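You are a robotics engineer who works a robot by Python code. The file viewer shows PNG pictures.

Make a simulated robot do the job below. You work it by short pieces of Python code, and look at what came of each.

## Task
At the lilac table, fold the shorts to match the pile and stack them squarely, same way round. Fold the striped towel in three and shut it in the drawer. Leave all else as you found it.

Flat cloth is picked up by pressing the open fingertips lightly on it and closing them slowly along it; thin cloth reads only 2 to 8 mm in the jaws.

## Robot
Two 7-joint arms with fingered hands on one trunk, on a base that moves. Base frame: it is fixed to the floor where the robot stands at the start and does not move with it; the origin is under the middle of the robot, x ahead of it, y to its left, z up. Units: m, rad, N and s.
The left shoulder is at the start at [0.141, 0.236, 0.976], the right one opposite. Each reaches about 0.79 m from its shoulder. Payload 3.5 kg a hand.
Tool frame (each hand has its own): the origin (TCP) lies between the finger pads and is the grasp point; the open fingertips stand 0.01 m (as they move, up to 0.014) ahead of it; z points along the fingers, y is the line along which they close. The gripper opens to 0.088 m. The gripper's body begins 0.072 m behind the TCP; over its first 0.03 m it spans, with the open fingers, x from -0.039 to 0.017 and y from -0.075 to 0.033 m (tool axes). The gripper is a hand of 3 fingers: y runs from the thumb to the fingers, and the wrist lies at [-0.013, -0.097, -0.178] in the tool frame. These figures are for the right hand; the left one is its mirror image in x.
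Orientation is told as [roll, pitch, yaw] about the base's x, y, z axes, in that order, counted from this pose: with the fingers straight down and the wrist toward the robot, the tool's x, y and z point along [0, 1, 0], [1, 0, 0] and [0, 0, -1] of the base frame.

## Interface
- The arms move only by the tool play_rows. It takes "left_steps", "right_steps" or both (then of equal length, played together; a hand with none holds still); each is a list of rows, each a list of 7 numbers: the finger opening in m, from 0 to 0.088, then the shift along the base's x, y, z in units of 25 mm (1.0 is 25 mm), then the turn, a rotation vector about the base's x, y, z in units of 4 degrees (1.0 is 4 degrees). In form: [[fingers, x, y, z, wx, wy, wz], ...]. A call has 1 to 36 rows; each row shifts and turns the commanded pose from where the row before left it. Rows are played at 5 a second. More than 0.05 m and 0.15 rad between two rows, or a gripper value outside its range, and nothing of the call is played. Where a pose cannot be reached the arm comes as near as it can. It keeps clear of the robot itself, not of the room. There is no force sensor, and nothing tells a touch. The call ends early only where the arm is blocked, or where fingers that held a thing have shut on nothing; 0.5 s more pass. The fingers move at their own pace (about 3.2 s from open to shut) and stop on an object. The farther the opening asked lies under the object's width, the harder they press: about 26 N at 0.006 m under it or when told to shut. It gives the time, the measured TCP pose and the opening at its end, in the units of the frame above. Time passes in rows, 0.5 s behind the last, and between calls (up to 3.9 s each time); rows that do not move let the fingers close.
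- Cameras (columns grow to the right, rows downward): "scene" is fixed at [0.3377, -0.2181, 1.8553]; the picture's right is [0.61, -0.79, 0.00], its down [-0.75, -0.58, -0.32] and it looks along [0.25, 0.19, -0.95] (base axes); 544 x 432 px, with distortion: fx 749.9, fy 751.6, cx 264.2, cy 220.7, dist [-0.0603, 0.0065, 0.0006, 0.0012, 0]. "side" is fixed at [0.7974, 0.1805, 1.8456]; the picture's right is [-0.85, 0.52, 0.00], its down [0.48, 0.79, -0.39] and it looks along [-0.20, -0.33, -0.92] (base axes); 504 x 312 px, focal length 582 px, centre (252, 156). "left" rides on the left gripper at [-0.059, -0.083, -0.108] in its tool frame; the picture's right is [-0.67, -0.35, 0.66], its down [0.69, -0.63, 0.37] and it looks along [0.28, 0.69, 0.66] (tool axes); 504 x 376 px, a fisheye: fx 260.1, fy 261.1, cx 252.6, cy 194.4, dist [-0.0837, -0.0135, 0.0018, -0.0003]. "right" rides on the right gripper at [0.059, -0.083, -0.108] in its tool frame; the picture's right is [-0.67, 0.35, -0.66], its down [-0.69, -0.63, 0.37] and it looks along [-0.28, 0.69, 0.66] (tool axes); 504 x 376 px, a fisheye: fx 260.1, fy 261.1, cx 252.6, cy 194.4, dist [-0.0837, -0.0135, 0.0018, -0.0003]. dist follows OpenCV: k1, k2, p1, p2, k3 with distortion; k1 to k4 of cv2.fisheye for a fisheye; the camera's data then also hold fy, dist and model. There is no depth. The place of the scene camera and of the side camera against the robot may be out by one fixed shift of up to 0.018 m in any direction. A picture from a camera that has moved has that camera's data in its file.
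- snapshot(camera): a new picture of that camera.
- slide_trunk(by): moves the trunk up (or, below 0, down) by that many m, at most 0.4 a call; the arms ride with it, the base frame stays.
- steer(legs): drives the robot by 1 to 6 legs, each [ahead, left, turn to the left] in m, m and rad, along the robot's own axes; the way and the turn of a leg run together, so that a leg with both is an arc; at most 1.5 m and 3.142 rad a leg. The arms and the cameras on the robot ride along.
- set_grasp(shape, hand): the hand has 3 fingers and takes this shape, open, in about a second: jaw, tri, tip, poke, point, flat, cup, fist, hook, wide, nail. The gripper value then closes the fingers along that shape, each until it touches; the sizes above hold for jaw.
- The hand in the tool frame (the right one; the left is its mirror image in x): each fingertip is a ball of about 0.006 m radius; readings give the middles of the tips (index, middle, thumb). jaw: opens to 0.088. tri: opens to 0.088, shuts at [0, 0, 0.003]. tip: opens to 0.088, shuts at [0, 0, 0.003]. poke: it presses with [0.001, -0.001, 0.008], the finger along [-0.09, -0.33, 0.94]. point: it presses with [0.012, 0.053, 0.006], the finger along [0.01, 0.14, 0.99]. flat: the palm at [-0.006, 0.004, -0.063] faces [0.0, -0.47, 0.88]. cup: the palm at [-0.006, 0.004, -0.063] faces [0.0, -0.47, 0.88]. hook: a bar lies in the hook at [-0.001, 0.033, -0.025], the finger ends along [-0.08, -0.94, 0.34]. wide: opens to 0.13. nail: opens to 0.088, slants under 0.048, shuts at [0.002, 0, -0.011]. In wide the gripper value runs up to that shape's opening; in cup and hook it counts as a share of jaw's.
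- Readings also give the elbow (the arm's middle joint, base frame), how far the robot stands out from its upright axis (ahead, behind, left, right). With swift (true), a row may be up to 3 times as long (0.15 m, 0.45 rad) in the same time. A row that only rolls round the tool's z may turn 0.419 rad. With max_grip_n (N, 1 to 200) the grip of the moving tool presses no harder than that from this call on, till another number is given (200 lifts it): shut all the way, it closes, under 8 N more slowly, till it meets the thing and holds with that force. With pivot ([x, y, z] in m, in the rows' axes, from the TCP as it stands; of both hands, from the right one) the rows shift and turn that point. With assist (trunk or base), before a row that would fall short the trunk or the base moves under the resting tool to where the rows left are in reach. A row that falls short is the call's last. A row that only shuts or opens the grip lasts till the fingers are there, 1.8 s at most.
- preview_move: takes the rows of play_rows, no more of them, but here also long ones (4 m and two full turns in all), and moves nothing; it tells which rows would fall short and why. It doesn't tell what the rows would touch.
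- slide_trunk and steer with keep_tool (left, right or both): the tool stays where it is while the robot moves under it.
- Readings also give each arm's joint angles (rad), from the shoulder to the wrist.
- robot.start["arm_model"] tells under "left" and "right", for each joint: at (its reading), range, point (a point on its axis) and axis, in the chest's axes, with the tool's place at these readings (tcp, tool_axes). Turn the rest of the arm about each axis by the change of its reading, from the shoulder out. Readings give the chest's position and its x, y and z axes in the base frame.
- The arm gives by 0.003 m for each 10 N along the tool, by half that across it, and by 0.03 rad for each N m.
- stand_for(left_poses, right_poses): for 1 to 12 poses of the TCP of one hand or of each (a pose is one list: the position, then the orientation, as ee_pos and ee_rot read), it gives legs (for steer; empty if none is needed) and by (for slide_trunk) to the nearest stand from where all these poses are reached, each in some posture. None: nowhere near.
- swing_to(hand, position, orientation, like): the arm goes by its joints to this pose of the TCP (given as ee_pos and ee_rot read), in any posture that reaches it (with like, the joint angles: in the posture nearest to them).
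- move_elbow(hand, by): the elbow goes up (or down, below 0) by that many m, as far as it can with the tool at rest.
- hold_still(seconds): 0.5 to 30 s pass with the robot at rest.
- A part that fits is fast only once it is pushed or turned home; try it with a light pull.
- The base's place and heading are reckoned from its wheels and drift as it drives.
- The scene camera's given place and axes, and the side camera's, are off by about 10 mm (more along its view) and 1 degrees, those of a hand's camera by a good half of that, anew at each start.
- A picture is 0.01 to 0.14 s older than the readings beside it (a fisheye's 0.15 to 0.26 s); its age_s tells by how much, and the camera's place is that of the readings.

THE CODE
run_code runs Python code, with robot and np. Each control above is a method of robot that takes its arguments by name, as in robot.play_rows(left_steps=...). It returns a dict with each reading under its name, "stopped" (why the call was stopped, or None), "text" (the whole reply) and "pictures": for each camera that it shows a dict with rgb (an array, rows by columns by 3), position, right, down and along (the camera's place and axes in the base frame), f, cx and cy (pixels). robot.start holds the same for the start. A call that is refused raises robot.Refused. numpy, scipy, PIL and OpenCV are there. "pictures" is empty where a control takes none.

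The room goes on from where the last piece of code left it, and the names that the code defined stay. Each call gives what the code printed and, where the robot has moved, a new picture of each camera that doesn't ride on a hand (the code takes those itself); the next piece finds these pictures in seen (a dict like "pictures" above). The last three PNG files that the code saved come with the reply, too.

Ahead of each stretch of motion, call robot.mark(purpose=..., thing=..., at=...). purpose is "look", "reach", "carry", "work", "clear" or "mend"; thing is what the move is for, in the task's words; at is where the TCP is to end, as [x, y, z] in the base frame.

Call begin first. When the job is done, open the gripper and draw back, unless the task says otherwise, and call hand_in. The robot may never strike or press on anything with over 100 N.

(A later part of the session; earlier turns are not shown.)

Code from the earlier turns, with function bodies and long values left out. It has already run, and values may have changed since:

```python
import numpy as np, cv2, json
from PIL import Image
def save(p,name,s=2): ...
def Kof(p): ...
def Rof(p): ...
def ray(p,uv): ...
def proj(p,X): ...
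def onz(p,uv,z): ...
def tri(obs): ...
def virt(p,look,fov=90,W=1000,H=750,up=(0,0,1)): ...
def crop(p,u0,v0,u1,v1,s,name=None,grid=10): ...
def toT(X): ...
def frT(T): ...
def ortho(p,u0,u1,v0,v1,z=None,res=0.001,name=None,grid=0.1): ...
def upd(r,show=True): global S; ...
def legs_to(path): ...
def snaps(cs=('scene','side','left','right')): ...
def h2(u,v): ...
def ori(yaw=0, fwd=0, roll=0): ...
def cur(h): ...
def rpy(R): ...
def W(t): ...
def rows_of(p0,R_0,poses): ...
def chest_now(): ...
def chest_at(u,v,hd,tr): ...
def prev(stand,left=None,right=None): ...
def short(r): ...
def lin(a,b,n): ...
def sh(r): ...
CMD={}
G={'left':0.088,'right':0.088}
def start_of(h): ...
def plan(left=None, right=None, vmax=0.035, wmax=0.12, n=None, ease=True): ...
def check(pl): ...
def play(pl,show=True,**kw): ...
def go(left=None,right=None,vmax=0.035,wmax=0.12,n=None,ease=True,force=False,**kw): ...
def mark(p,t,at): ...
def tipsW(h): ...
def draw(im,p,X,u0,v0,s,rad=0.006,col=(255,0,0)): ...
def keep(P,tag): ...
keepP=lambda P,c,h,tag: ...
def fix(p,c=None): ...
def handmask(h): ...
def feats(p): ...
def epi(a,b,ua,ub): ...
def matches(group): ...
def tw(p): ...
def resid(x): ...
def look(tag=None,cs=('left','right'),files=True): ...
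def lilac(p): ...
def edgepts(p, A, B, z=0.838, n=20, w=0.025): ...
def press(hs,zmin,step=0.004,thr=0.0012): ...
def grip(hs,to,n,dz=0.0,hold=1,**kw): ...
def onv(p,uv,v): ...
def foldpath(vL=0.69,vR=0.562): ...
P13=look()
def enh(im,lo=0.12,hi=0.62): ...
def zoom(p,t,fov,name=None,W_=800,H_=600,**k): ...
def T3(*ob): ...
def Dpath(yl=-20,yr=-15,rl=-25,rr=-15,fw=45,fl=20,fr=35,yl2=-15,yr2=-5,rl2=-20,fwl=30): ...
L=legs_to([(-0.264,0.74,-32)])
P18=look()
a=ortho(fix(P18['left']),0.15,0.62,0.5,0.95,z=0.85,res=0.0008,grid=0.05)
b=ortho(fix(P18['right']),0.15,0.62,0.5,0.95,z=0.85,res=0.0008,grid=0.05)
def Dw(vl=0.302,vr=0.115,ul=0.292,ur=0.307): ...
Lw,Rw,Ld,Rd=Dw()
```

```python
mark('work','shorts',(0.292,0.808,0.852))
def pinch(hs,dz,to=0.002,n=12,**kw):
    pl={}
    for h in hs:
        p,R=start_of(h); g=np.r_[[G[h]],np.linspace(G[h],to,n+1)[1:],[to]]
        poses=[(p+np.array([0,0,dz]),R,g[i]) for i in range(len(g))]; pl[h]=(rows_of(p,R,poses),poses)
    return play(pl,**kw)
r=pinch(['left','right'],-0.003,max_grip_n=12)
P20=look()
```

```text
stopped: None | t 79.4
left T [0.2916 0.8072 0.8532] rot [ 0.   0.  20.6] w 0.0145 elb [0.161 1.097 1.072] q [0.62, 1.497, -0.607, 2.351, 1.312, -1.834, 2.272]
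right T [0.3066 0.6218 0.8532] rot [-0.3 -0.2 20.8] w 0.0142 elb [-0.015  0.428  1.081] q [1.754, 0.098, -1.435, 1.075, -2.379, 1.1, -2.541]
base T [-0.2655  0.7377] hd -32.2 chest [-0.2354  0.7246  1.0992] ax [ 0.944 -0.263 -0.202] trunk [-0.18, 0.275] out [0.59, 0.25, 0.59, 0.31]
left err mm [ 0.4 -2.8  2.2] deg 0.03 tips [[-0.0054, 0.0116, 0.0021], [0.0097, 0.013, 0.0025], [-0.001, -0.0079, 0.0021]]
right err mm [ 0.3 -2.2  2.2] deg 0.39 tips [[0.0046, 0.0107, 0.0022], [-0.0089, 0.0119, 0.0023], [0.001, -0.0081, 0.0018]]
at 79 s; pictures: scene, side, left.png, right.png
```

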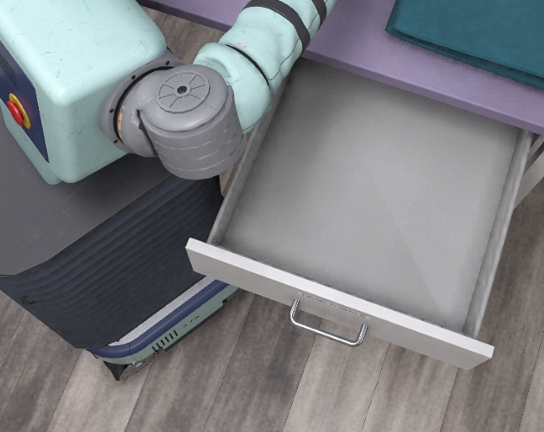

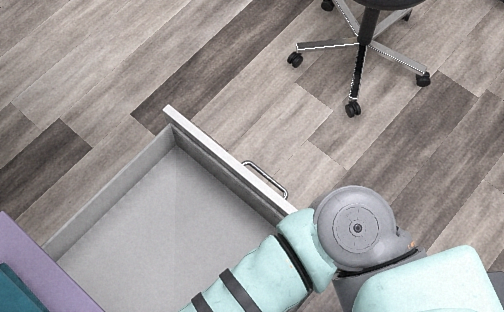

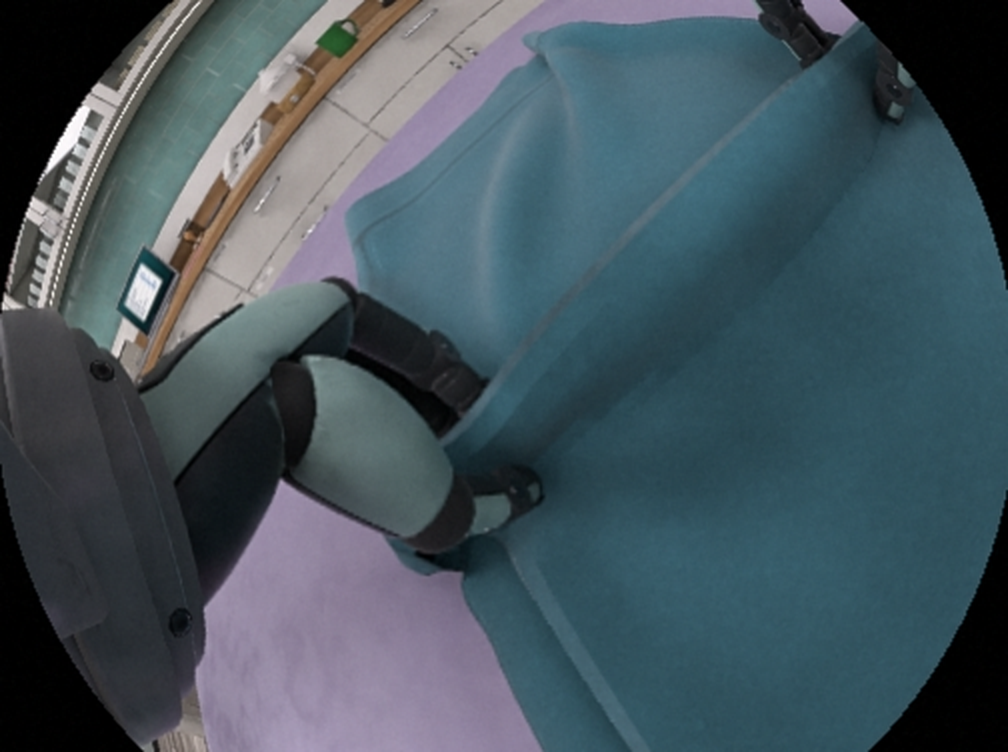

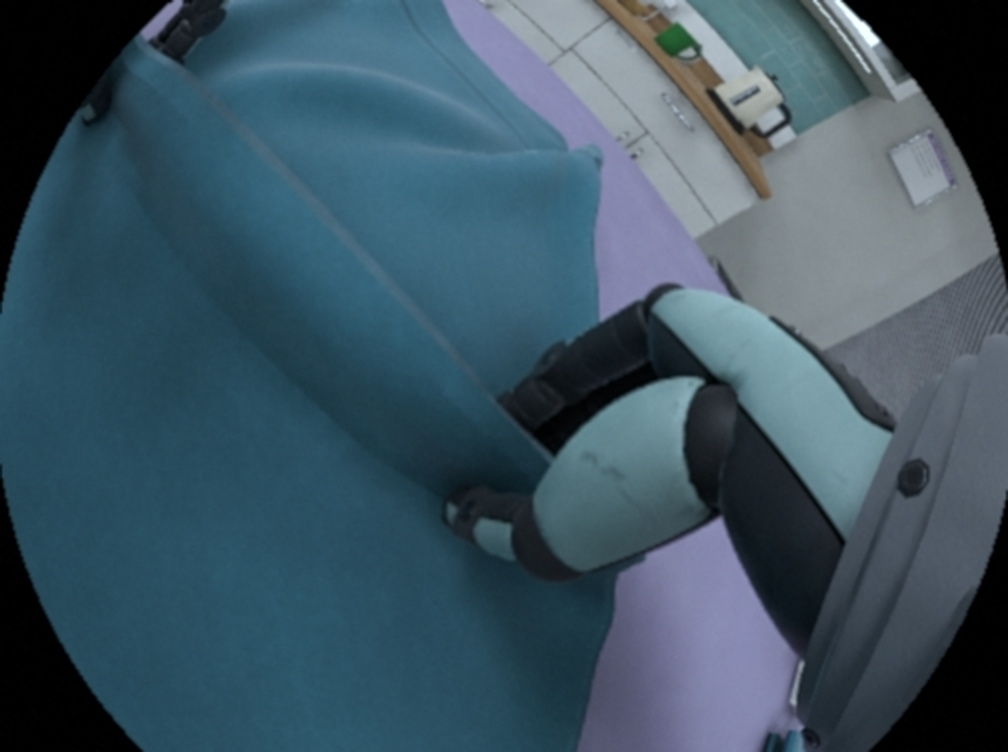

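```python
mark('carry','shorts',(0.325,0.302,1.135))
Lw=[((0.292,0.81,0.93),ori(3),None),((0.29,0.80,1.04),ori(1,6,-2),None)]
Rw=[((0.307,0.624,0.93),ori(3,3),None),((0.30,0.614,1.04),ori(0,15,-1),None)]
r=go(Lw,Rw,vmax=0.025)
P21=look()
```

```text
stopped: None | t 82.0
left T [0.29   0.7977 1.0405] rot [-1.8 -6.  17.6] w 0.0116 elb [0.15  1.098 1.17 ] q [1.016, 1.738, -0.412, 2.384, 1.895, -2.019, 2.222]
right T [0.2993 0.6119 1.0396] rot [ -1.1 -15.1  16.6] w 0.0119 elb [-0.036  0.387  1.186] q [2.012, 0.342, -1.326, 1.424, -2.512, 1.29, -2.346]
base T [-0.2655  0.7377] hd -32.2 chest [-0.2345  0.7246  1.1004] ax [ 0.944 -0.263 -0.201] trunk [-0.18, 0.275] out [0.59, 0.25, 0.59, 0.3]
left err mm [ 0.6 -2.2  0.5] deg 0.22 tips [[-0.0051, 0.0097, 0.0029], [0.0085, 0.0105, 0.0026], [-0.0011, -0.0075, 0.0007]]
right err mm [-0.1 -2.2 -0.4] deg 0.15 tips [[0.0045, 0.0108, 0.0028], [-0.0107, 0.0109, 0.0017], [0.001, -0.0081, 0.0018]]
at 82 s; pictures: scene, side, left.png, right.png
```

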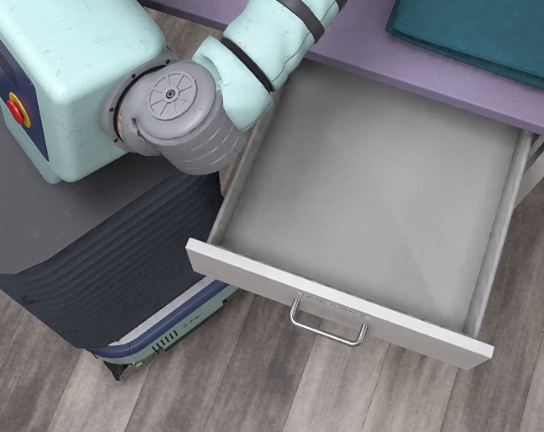

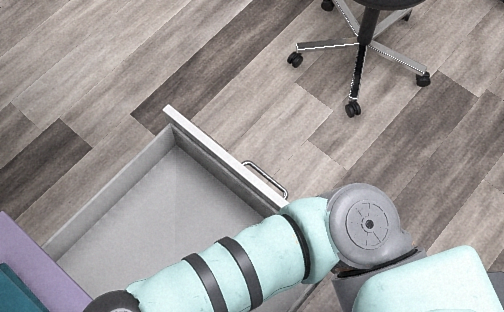

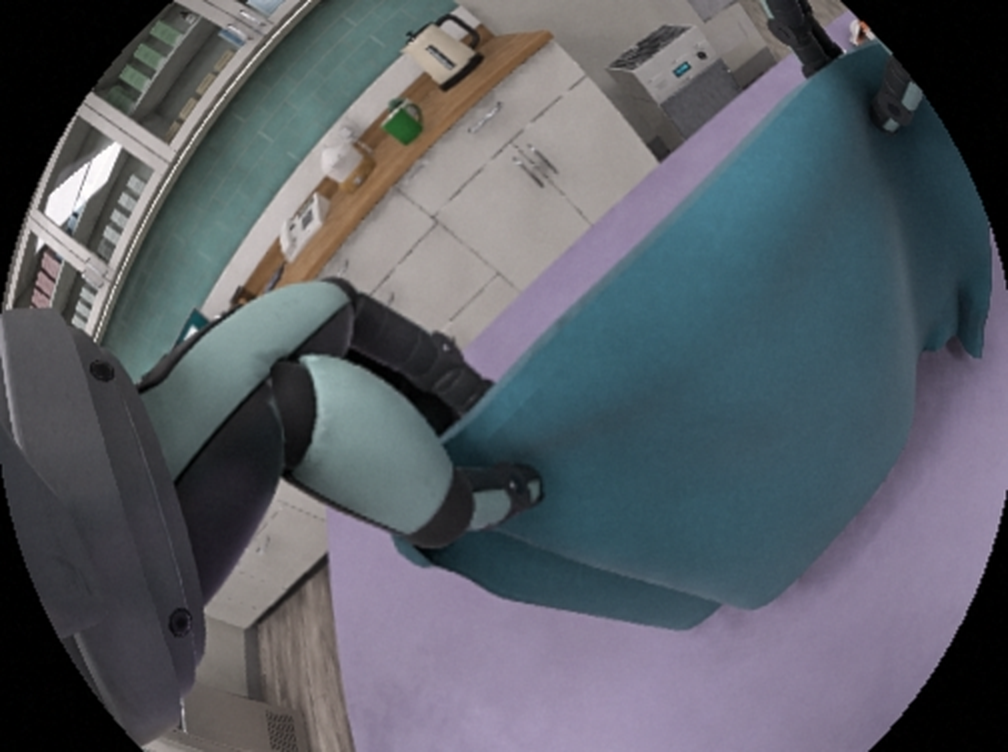

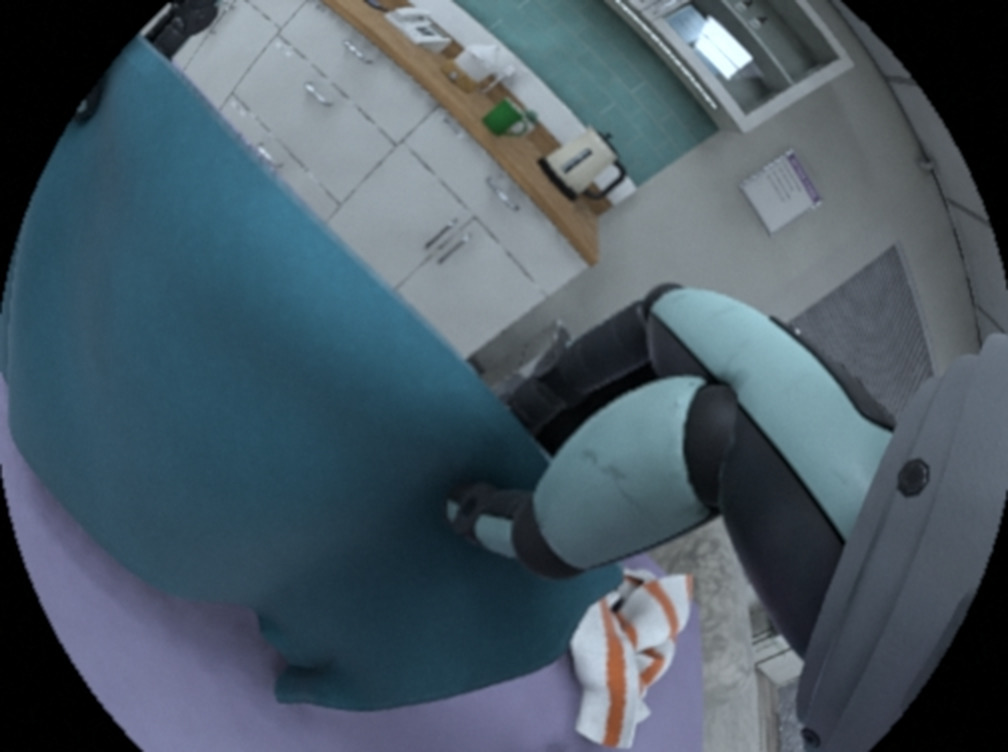

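```python
mark('carry','shorts',(0.30,0.304,1.14))
Lw=[((0.28,0.765,1.125),ori(-1,10,-4),None),((0.27,0.64,1.15),ori(-5,15,-8),None),((0.27,0.43,1.15),ori(-11,22,-17),None),((0.295,0.304,1.145),ori(-15,24,-22),None),(None,None,None)]
Rw=[((0.285,0.578,1.125),ori(-3,22,-3),None),((0.272,0.453,1.15),ori(-6,28,-5),None),((0.27,0.243,1.15),ori(-11,35,-10),None),((0.295,0.117,1.145),ori(-15,40,-14),None),(None,None,None)]
r=go(Lw,Rw,vmax=0.03)
P22=look()
```

```text
stopped: None | t 86.5
left T [0.2931 0.2992 1.1463] rot [-21.7 -24.    1.4] w 0.0116 elb [0.161 0.69  1.161] q [1.902, 0.321, -0.942, 1.033, 1.002, -1.569, 1.876]
right T [0.2941 0.1132 1.1446] rot [-14.  -39.8   1.8] w 0.0116 elb [-0.163  0.236  1.17 ] q [1.782, 0.972, -1.243, 1.087, -2.457, 0.646, -2.653]
base T [-0.2655  0.7377] hd -32.2 chest [-0.2348  0.721   1.1003] ax [ 0.943 -0.262 -0.203] trunk [-0.18, 0.275] out [0.83, 0.25, 0.3, 0.44]
left err mm [-0.5 -5.1  1.3] deg 0.28 tips [[-0.0045, 0.0108, 0.0042], [0.0086, 0.0102, 0.0029], [-0.0024, -0.0065, 0.0003]]
right err mm [ 0.2 -3.9 -0.4] deg 0.26 tips [[0.0051, 0.0095, 0.0031], [-0.0096, 0.0103, 0.003], [0.001, -0.0081, 0.0018]]
at 86 s; pictures: scene, side, left.png, right.png
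```

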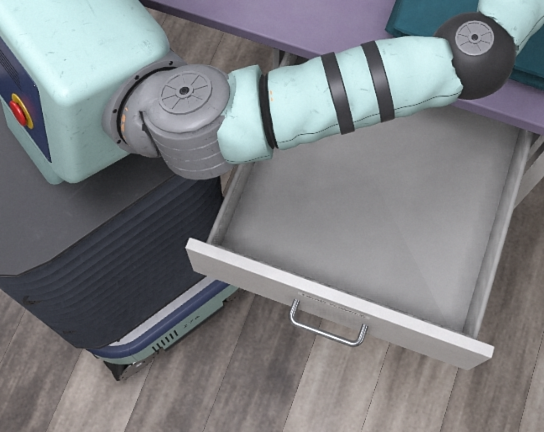

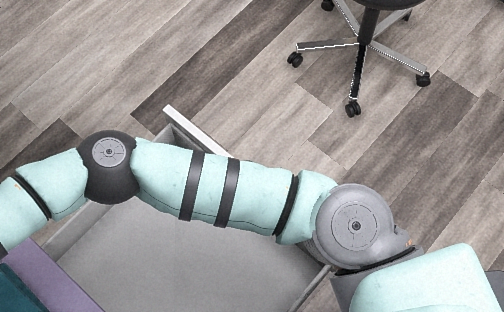

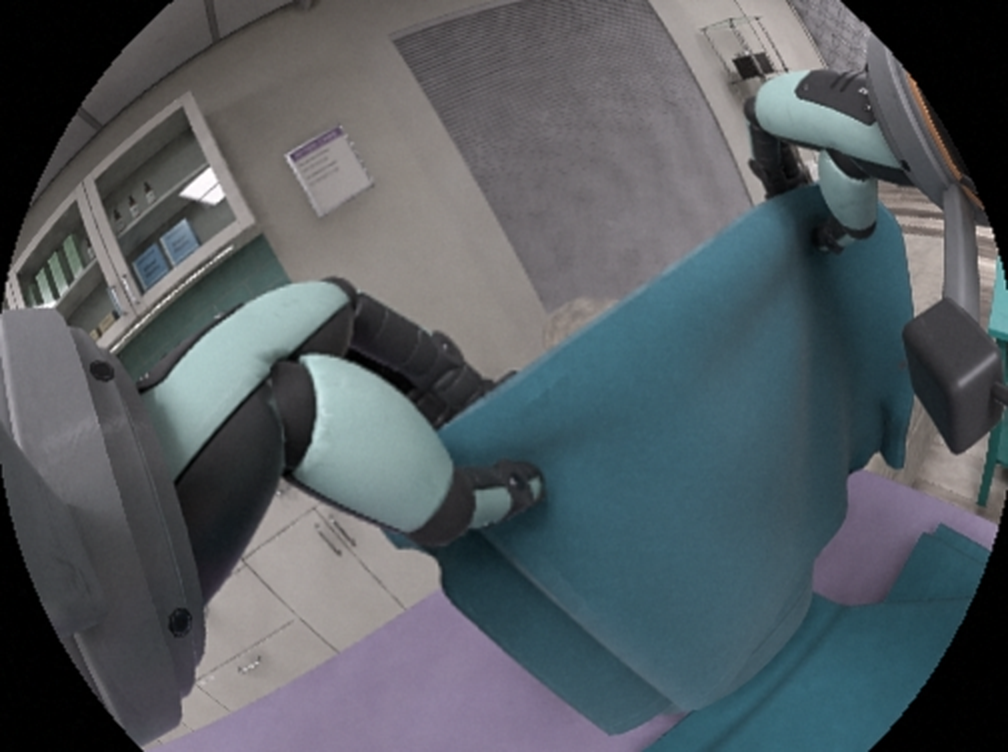

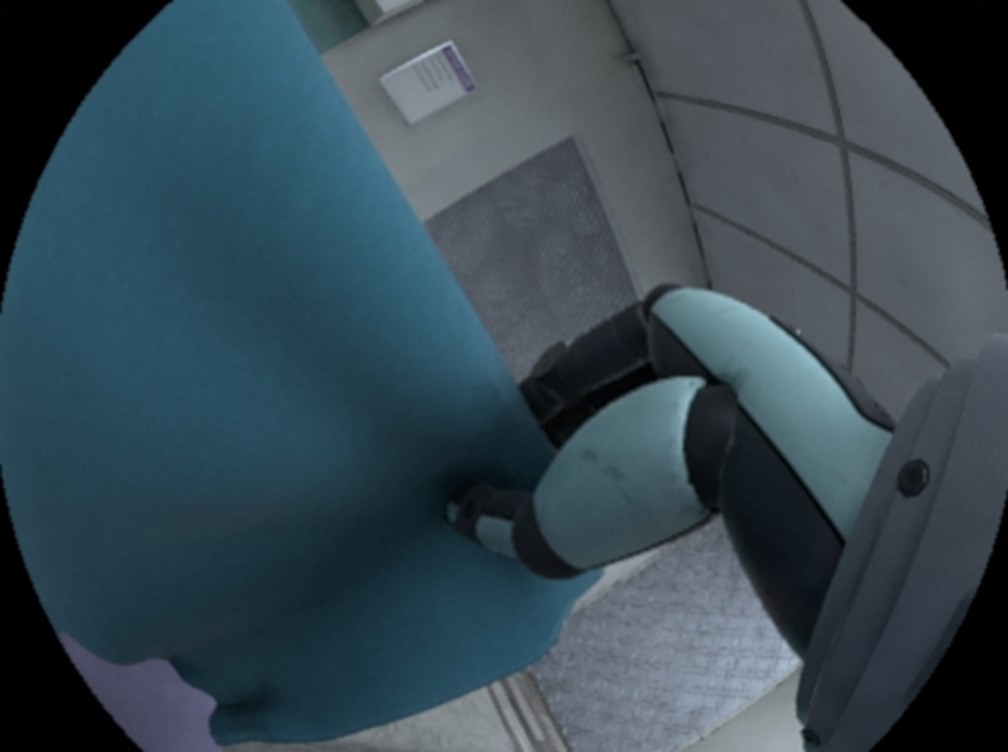

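```python
print('pile hem corner now',toT(onz(fix(P22['left']),[h2(925,532),h2(939,524)],0.857)), 'before',toT(onz(fix(P13['right']),[h2(683,703),h2(697,711)],0.857)))
vl,vr=0.306,0.119
Ld=[((0.305,vl,1.112),ori(-15,24,-22),None),((0.272,vl,1.08),ori(-15,24,-22),None),((0.19,vl,0.995),ori(-13,23,-20),None),((0.115,vl,0.918),ori(-11,22,-18),None),((0.09,vl,0.893),ori(-10,22,-17),None),(None,None,None)]
Rd=[((0.305,vr,1.112),ori(-15,40,-14),None),((0.272,vr,1.08),ori(-14,39,-12),None),((0.19,vr,0.995),ori(-9,35,-7),None),((0.115,vr,0.918),ori(-5,32,-2),None),((0.09,vr,0.893),ori(-3,30,0),None),(None,None,None)]
mark('carry','shorts',(0.09,vl,0.893))
r=go(Ld,Rd,vmax=0.02)
P23=look()
```

```text
pile hem corner now [[0.2544 0.0405 0.857 ]
 [0.2429 0.0265 0.857 ]] before [[0.257  0.078  0.857 ]
 [0.2565 0.0384 0.857 ]]
stopped: None | t 91.8
left T [0.0883 0.3021 0.8937] rot [-16.8 -22.1   6.5] w 0.0089 elb [0.092 0.644 1.023] q [1.567, -0.056, -1.271, 1.293, 0.942, -2.145, 2.712]
right T [0.0887 0.1168 0.8927] rot [ -0.2 -29.9  13.6] w 0.0106 elb [-0.329  0.192  1.137] q [1.44, 1.494, -1.658, 1.606, -2.231, -0.182, -2.299]
base T [-0.2655  0.7377] hd -32.2 chest [-0.2367  0.7205  1.1   ] ax [ 0.944 -0.262 -0.202] trunk [-0.18, 0.275] out [0.66, 0.25, 0.31, 0.57]
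left err mm [-0.5 -4.3  0.7] deg 0.23 tips [[-0.0038, 0.0103, 0.0028], [0.0086, 0.0102, 0.0029], [0.0, -0.0064, 0.0018]]
right err mm [-0.7 -2.5 -0.3] deg 0.2 tips [[0.0051, 0.0095, 0.0031], [-0.0087, 0.011, 0.0034], [0.001, -0.0081, 0.0018]]
at 92 s; pictures: scene, side, left.png, right.png
```

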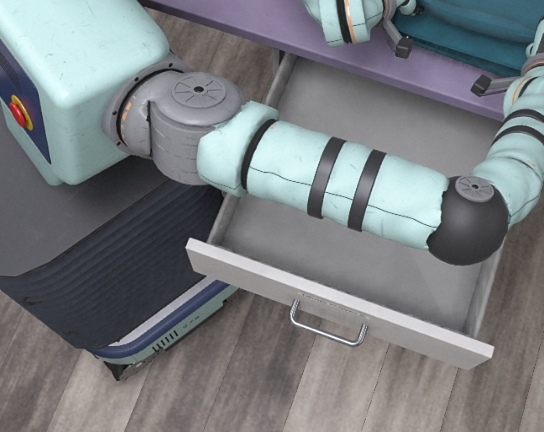

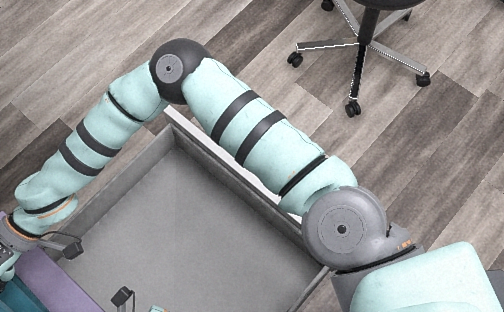

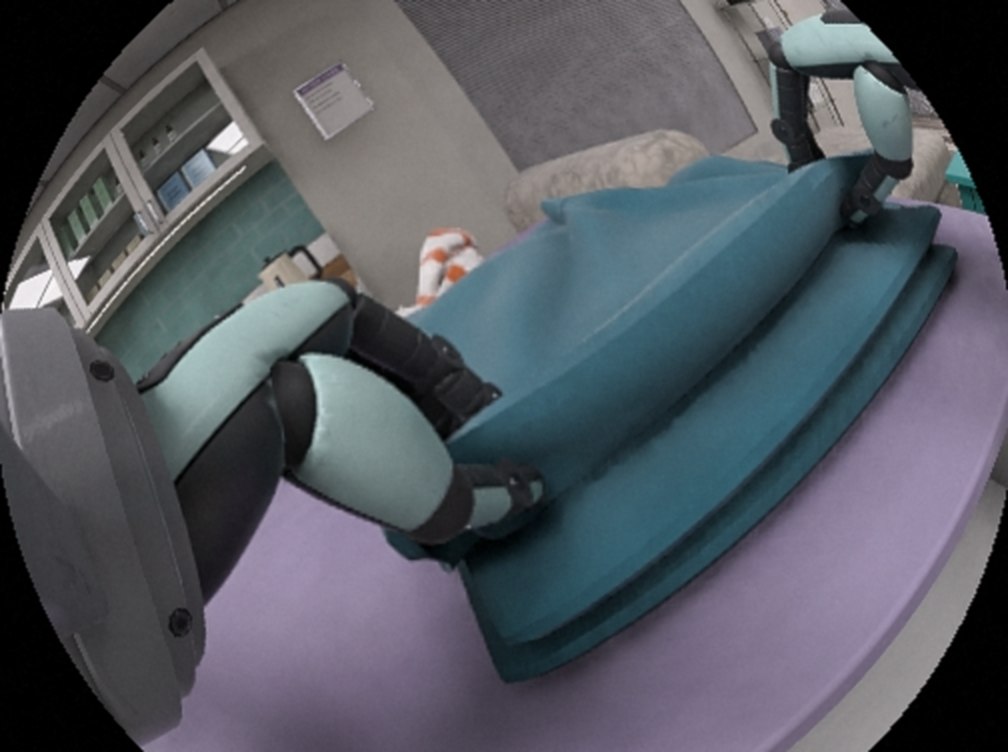

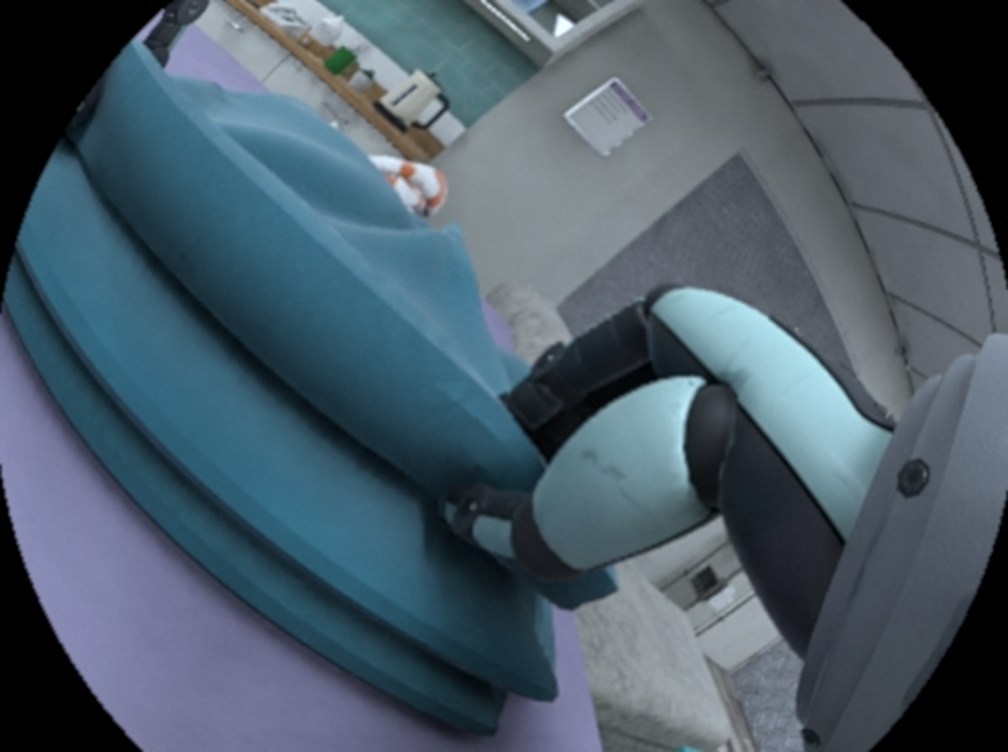

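```python
l,rr=P23['left'],P23['right']
print('top near-right',T3((l,(939,209)),(rr,(555,696))))
print('low near-right',T3((l,(957,250)),(rr,(496,732))))
print('top near-left',toT(onz(fix(l),[h2(505,642)],0.866)),toT(onz(fix(l),[h2(505,642)],0.86)))
print('waist tip',T3((l,(546,203)),(rr,(455,226))))
a=ortho(fix(l),0.0,0.40,0.0,0.42,z=0.868,res=0.0007,grid=0.05); b=ortho(fix(rr),0.0,0.40,0.0,0.42,z=0.868,res=0.0007,grid=0.05)
Image.fromarray(enh(np.hstack([a,b]),0.1,0.7)).save('a.png')
Image.fromarray(enh(crop(seen['scene'],340,0,544,110,5,grid=0),0.05,0.6)).save('b.png')
```

```text
top near-right (array([0.0607, 0.0473, 0.8605]), [0.0011, 0.0011])
low near-right (array([0.0463, 0.0621, 0.845 ]), [0.0011, 0.0011])
top near-left [[0.0599 0.3335 0.866 ]] [[0.0656 0.3353 0.86  ]]
waist tip (array([0.3297, 0.1605, 0.9153]), [0.0001, 0.0001])
at 92 s; pictures: a.png, b.png
```

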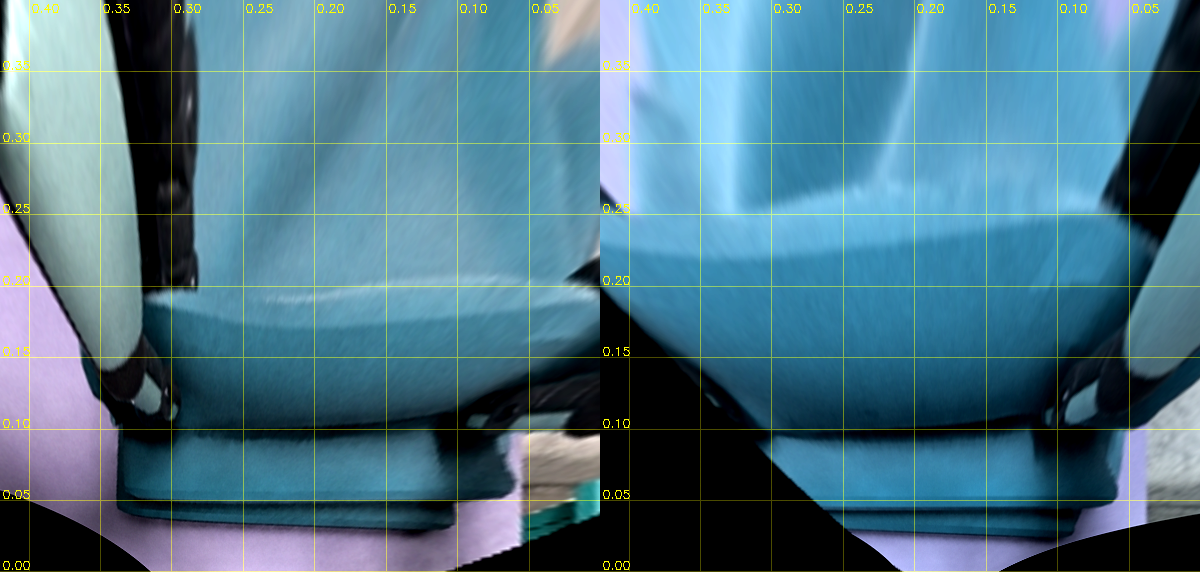

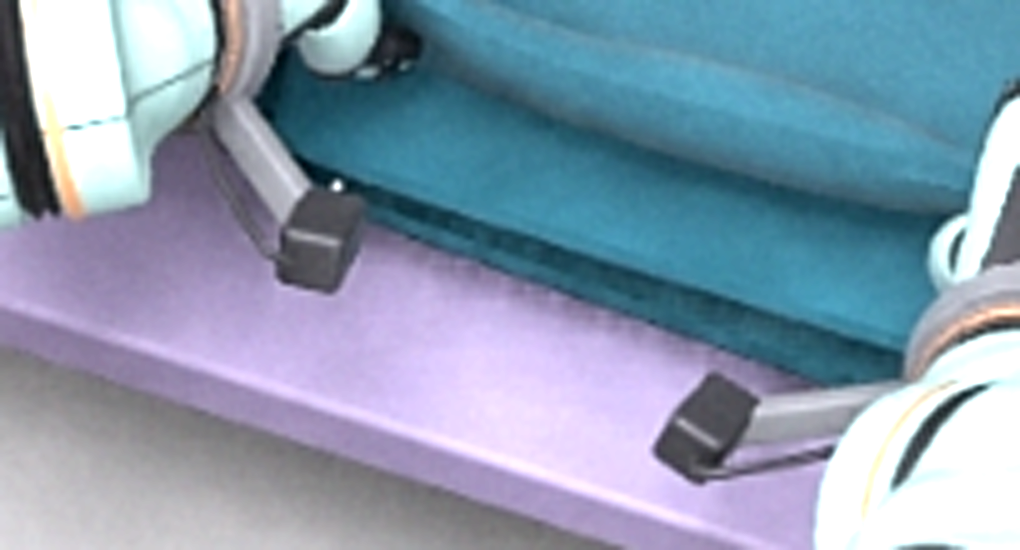

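```python
mark('clear','shorts',(0.12,0.42,1.08))
r=go(left=[((0.085,vl,0.889),None,0.012),((0.083,vl,0.89),None,0.034),(None,None,0.036)],right=[((0.085,vr,0.889),None,0.012),((0.083,vr,0.89),None,0.034),(None,None,0.036)],n=7,ease=False,show=False)
r=go(left=[((0.05,vl+0.005,0.905),ori(-12,20,-19),None),((0.04,vl+0.03,0.96),ori(-15,15,-18),0.04),((0.14,0.44,1.08),ori(-20,0,-5),0.05),(None,None,None)],
     right=[((0.05,vr,0.905),ori(-5,28),None),((0.04,vr,0.96),ori(-8,20),0.04),((0.12,0.12,1.09),ori(-10,5),0.05),(None,None,None)])
P24=look()
a=ortho(fix(P24['left']),0.0,0.68,0.0,0.48,z=0.875,res=0.0009,grid=0.05); b=ortho(fix(P24['right']),0.0,0.68,0.0,0.48,z=0.875,res=0.0009,grid=0.05)
Image.fromarray(enh(np.hstack([a,b]),0.1,0.8)).save('c.png')
```

```text
NOT PLAYED {'right hand would fall short': 'row 5, 6, 7, 8, 9, 10 (row 5: joint 3, 5 at its end (1 is at the shoulder); short by 0.029 m and 0.052 rad; another posture of the arm reaches the last pose; with assist the robot looks for a place from which the rows are in reach)'}
at 95 s; pictures: scene, side, left.png, right.png, c.png
```

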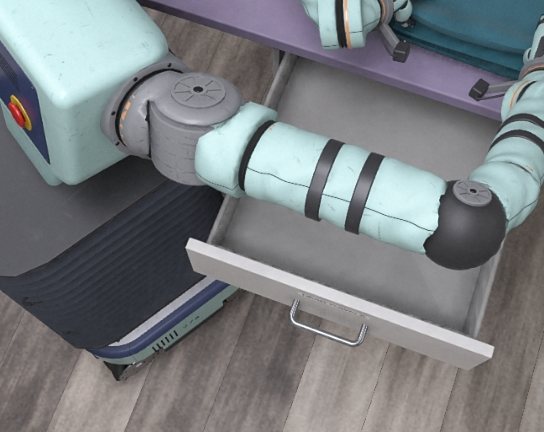

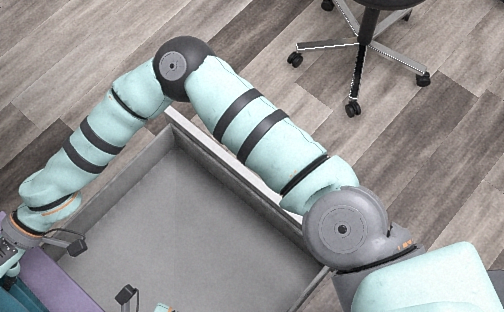

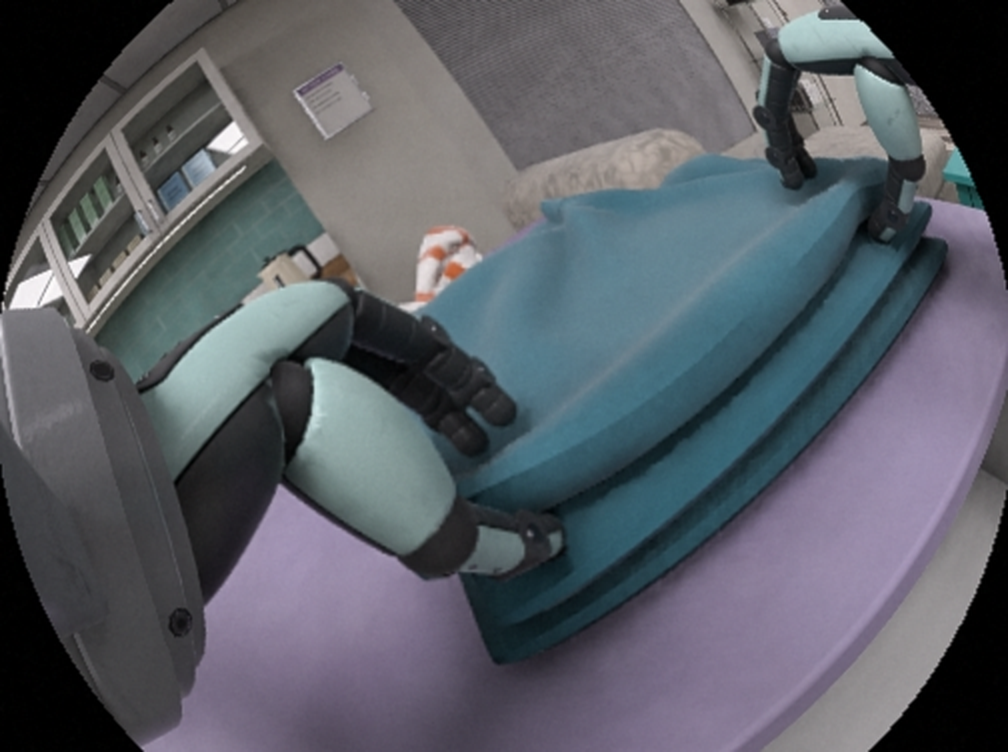

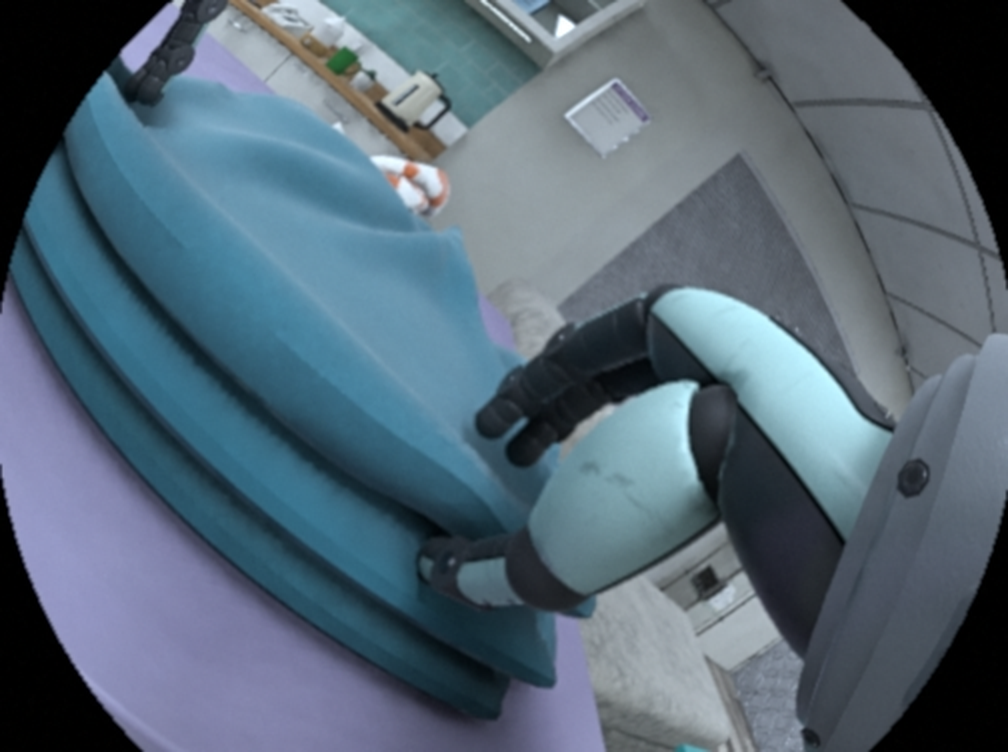

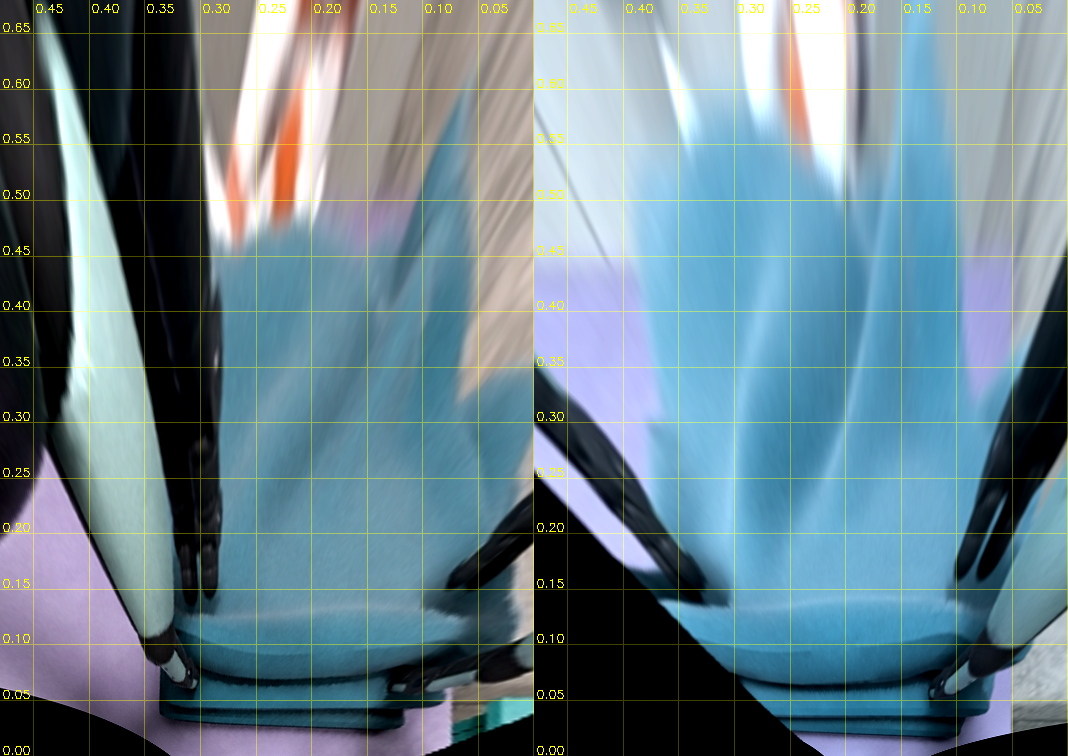

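```python
a=ortho(seen['scene'],0.0,0.2,0.05,0.42,z=0.872,res=0.0004,grid=0.02); Image.fromarray(enh(a,0.05,0.6)).save('a.png')
l,rr=P24['left'],P24['right']
print('waist tip',T3((l,(545,201)),(rr,(458,229))))
# fold profile: rays through its lower and upper silhouettes at mid width
for p,n in((l,'l'),(rr,'r')):
    q=fix(p); im=np.asarray(p['rgb']).astype(np.uint8).copy(); im=enh(cv2.resize(im,None,fx=2,fy=2,interpolation=cv2.INTER_CUBIC),0.08,0.7)
    for u,z,col in((0.058,0.86,(255,0,0)),(0.07,0.88,(0,255,0)),(0.08,0.88,(255,255,0))):
        cv2.polylines(im,[(proj(q,frT([[u,v,z] for v in np.linspace(0.05,0.34,30)]))*2+.5).astype(np.int32)],False,col,1)
    Image.fromarray(im).save(n+'.png')
```

```text
waist tip (array([0.3344, 0.1581, 0.9128]), [0.0, 0.0])
at 95 s; pictures: a.png, l.png, r.png
```

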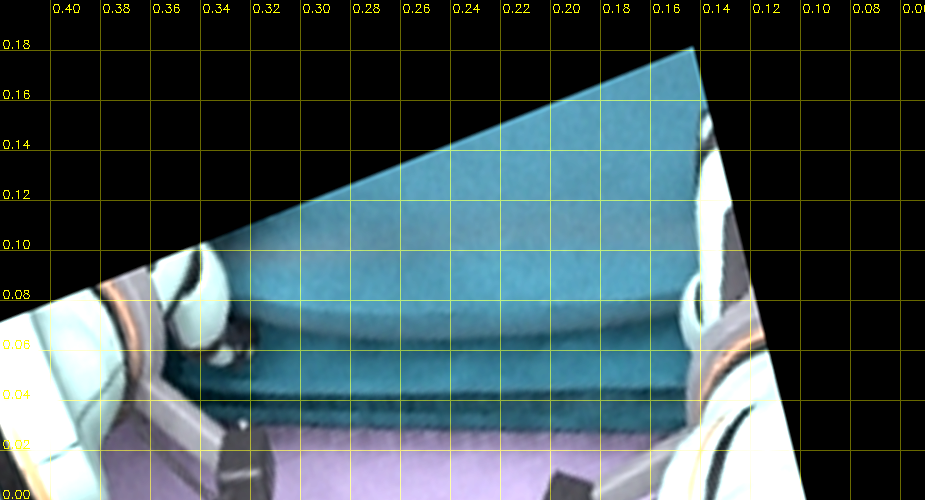

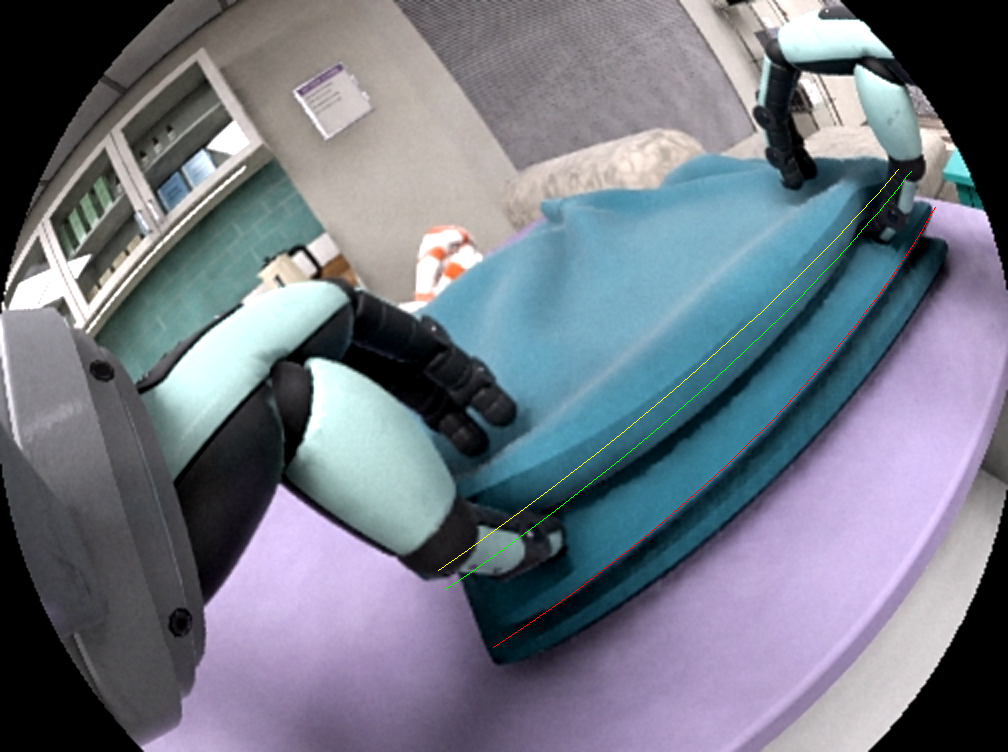

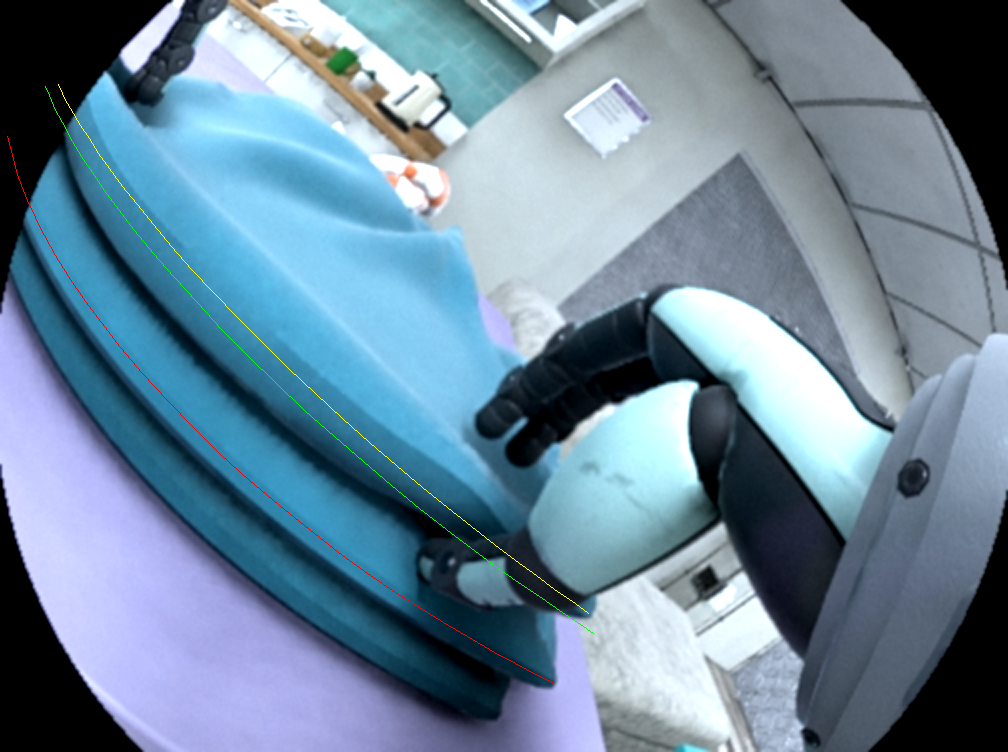

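```python
Lw=[((0.072,vl+0.003,0.925),ori(-12,20,-19),None),((0.09,vl+0.03,1.0),ori(-14,15,-16),0.04),((0.20,0.42,1.11),ori(-15,0,-3),0.05),(None,None,None)]
opts={'a':[((0.075,vr,0.925),ori(-5,29),None),((0.12,vr,1.01),ori(-12,28,-8),0.04),((0.20,0.12,1.11),ori(-15,15,-10),0.05),(None,None,None)],
'b':[((0.075,vr,0.925),ori(-6,30,-4),None),((0.13,vr,1.01),ori(-14,32,-12),0.04),((0.22,0.12,1.11),ori(-20,20,-12),0.05),(None,None,None)]}
for k,Rw in opts.items():
    c=check(plan(Lw,Rw)); print(k,c)
    if not c:
        mark('clear','shorts',(0.20,0.42,1.11)); r=go(Lw,Rw); break
P25=look()
a=ortho(fix(P25['left']),0.0,0.68,0.0,0.48,z=0.875,res=0.0009,grid=0.05); b=ortho(fix(P25['right']),0.0,0.68,0.0,0.48,z=0.875,res=0.0009,grid=0.05)
Image.fromarray(enh(np.hstack([a,b]),0.1,0.8)).save('c.png')
```

```text
a {'right hand would fall short': 'row 10, 11 (row 10: joint 7 at its end (1 is at the shoulder); short by 0.003 m and 0.017 rad; another posture of the arm reaches the last pose; with assist the robot looks for a place from which the rows are in reach)'}
b {}
stopped: None | t 97.4
left T [0.1997 0.4171 1.1113] rot [-2.9 -0.1  1.7] w 0.0492 elb [0.182 0.723 1.182] q [1.929, 0.466, -0.946, 1.398, 1.955, -2.447, 2.414]
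right T [0.219  0.1183 1.1099] rot [-12.1 -20.   -3.2] w 0.0498 elb [-0.198  0.222  1.183] q [1.796, 1.101, -1.227, 1.257, -2.295, 1.086, -2.965]
base T [-0.2655  0.7377] hd -32.2 chest [-0.2358  0.7213  1.1006] ax [ 0.944 -0.262 -0.202] trunk [-0.18, 0.275] out [0.78, 0.25, 0.3, 0.47]
left err mm [ 0.5 -2.8  1.3] deg 0.18 tips [[-0.0057, 0.0305, 0.0031], [0.0095, 0.0312, 0.0025], [-0.0001, -0.032, 0.0022]]
right err mm [-0.4 -2.  -0.1] deg 0.18 tips [[0.0051, 0.0296, 0.0029], [-0.0092, 0.0314, 0.0028], [0.0002, -0.031, 0.0031]]
at 97 s; pictures: scene, side, left.png, right.png, c.png
```

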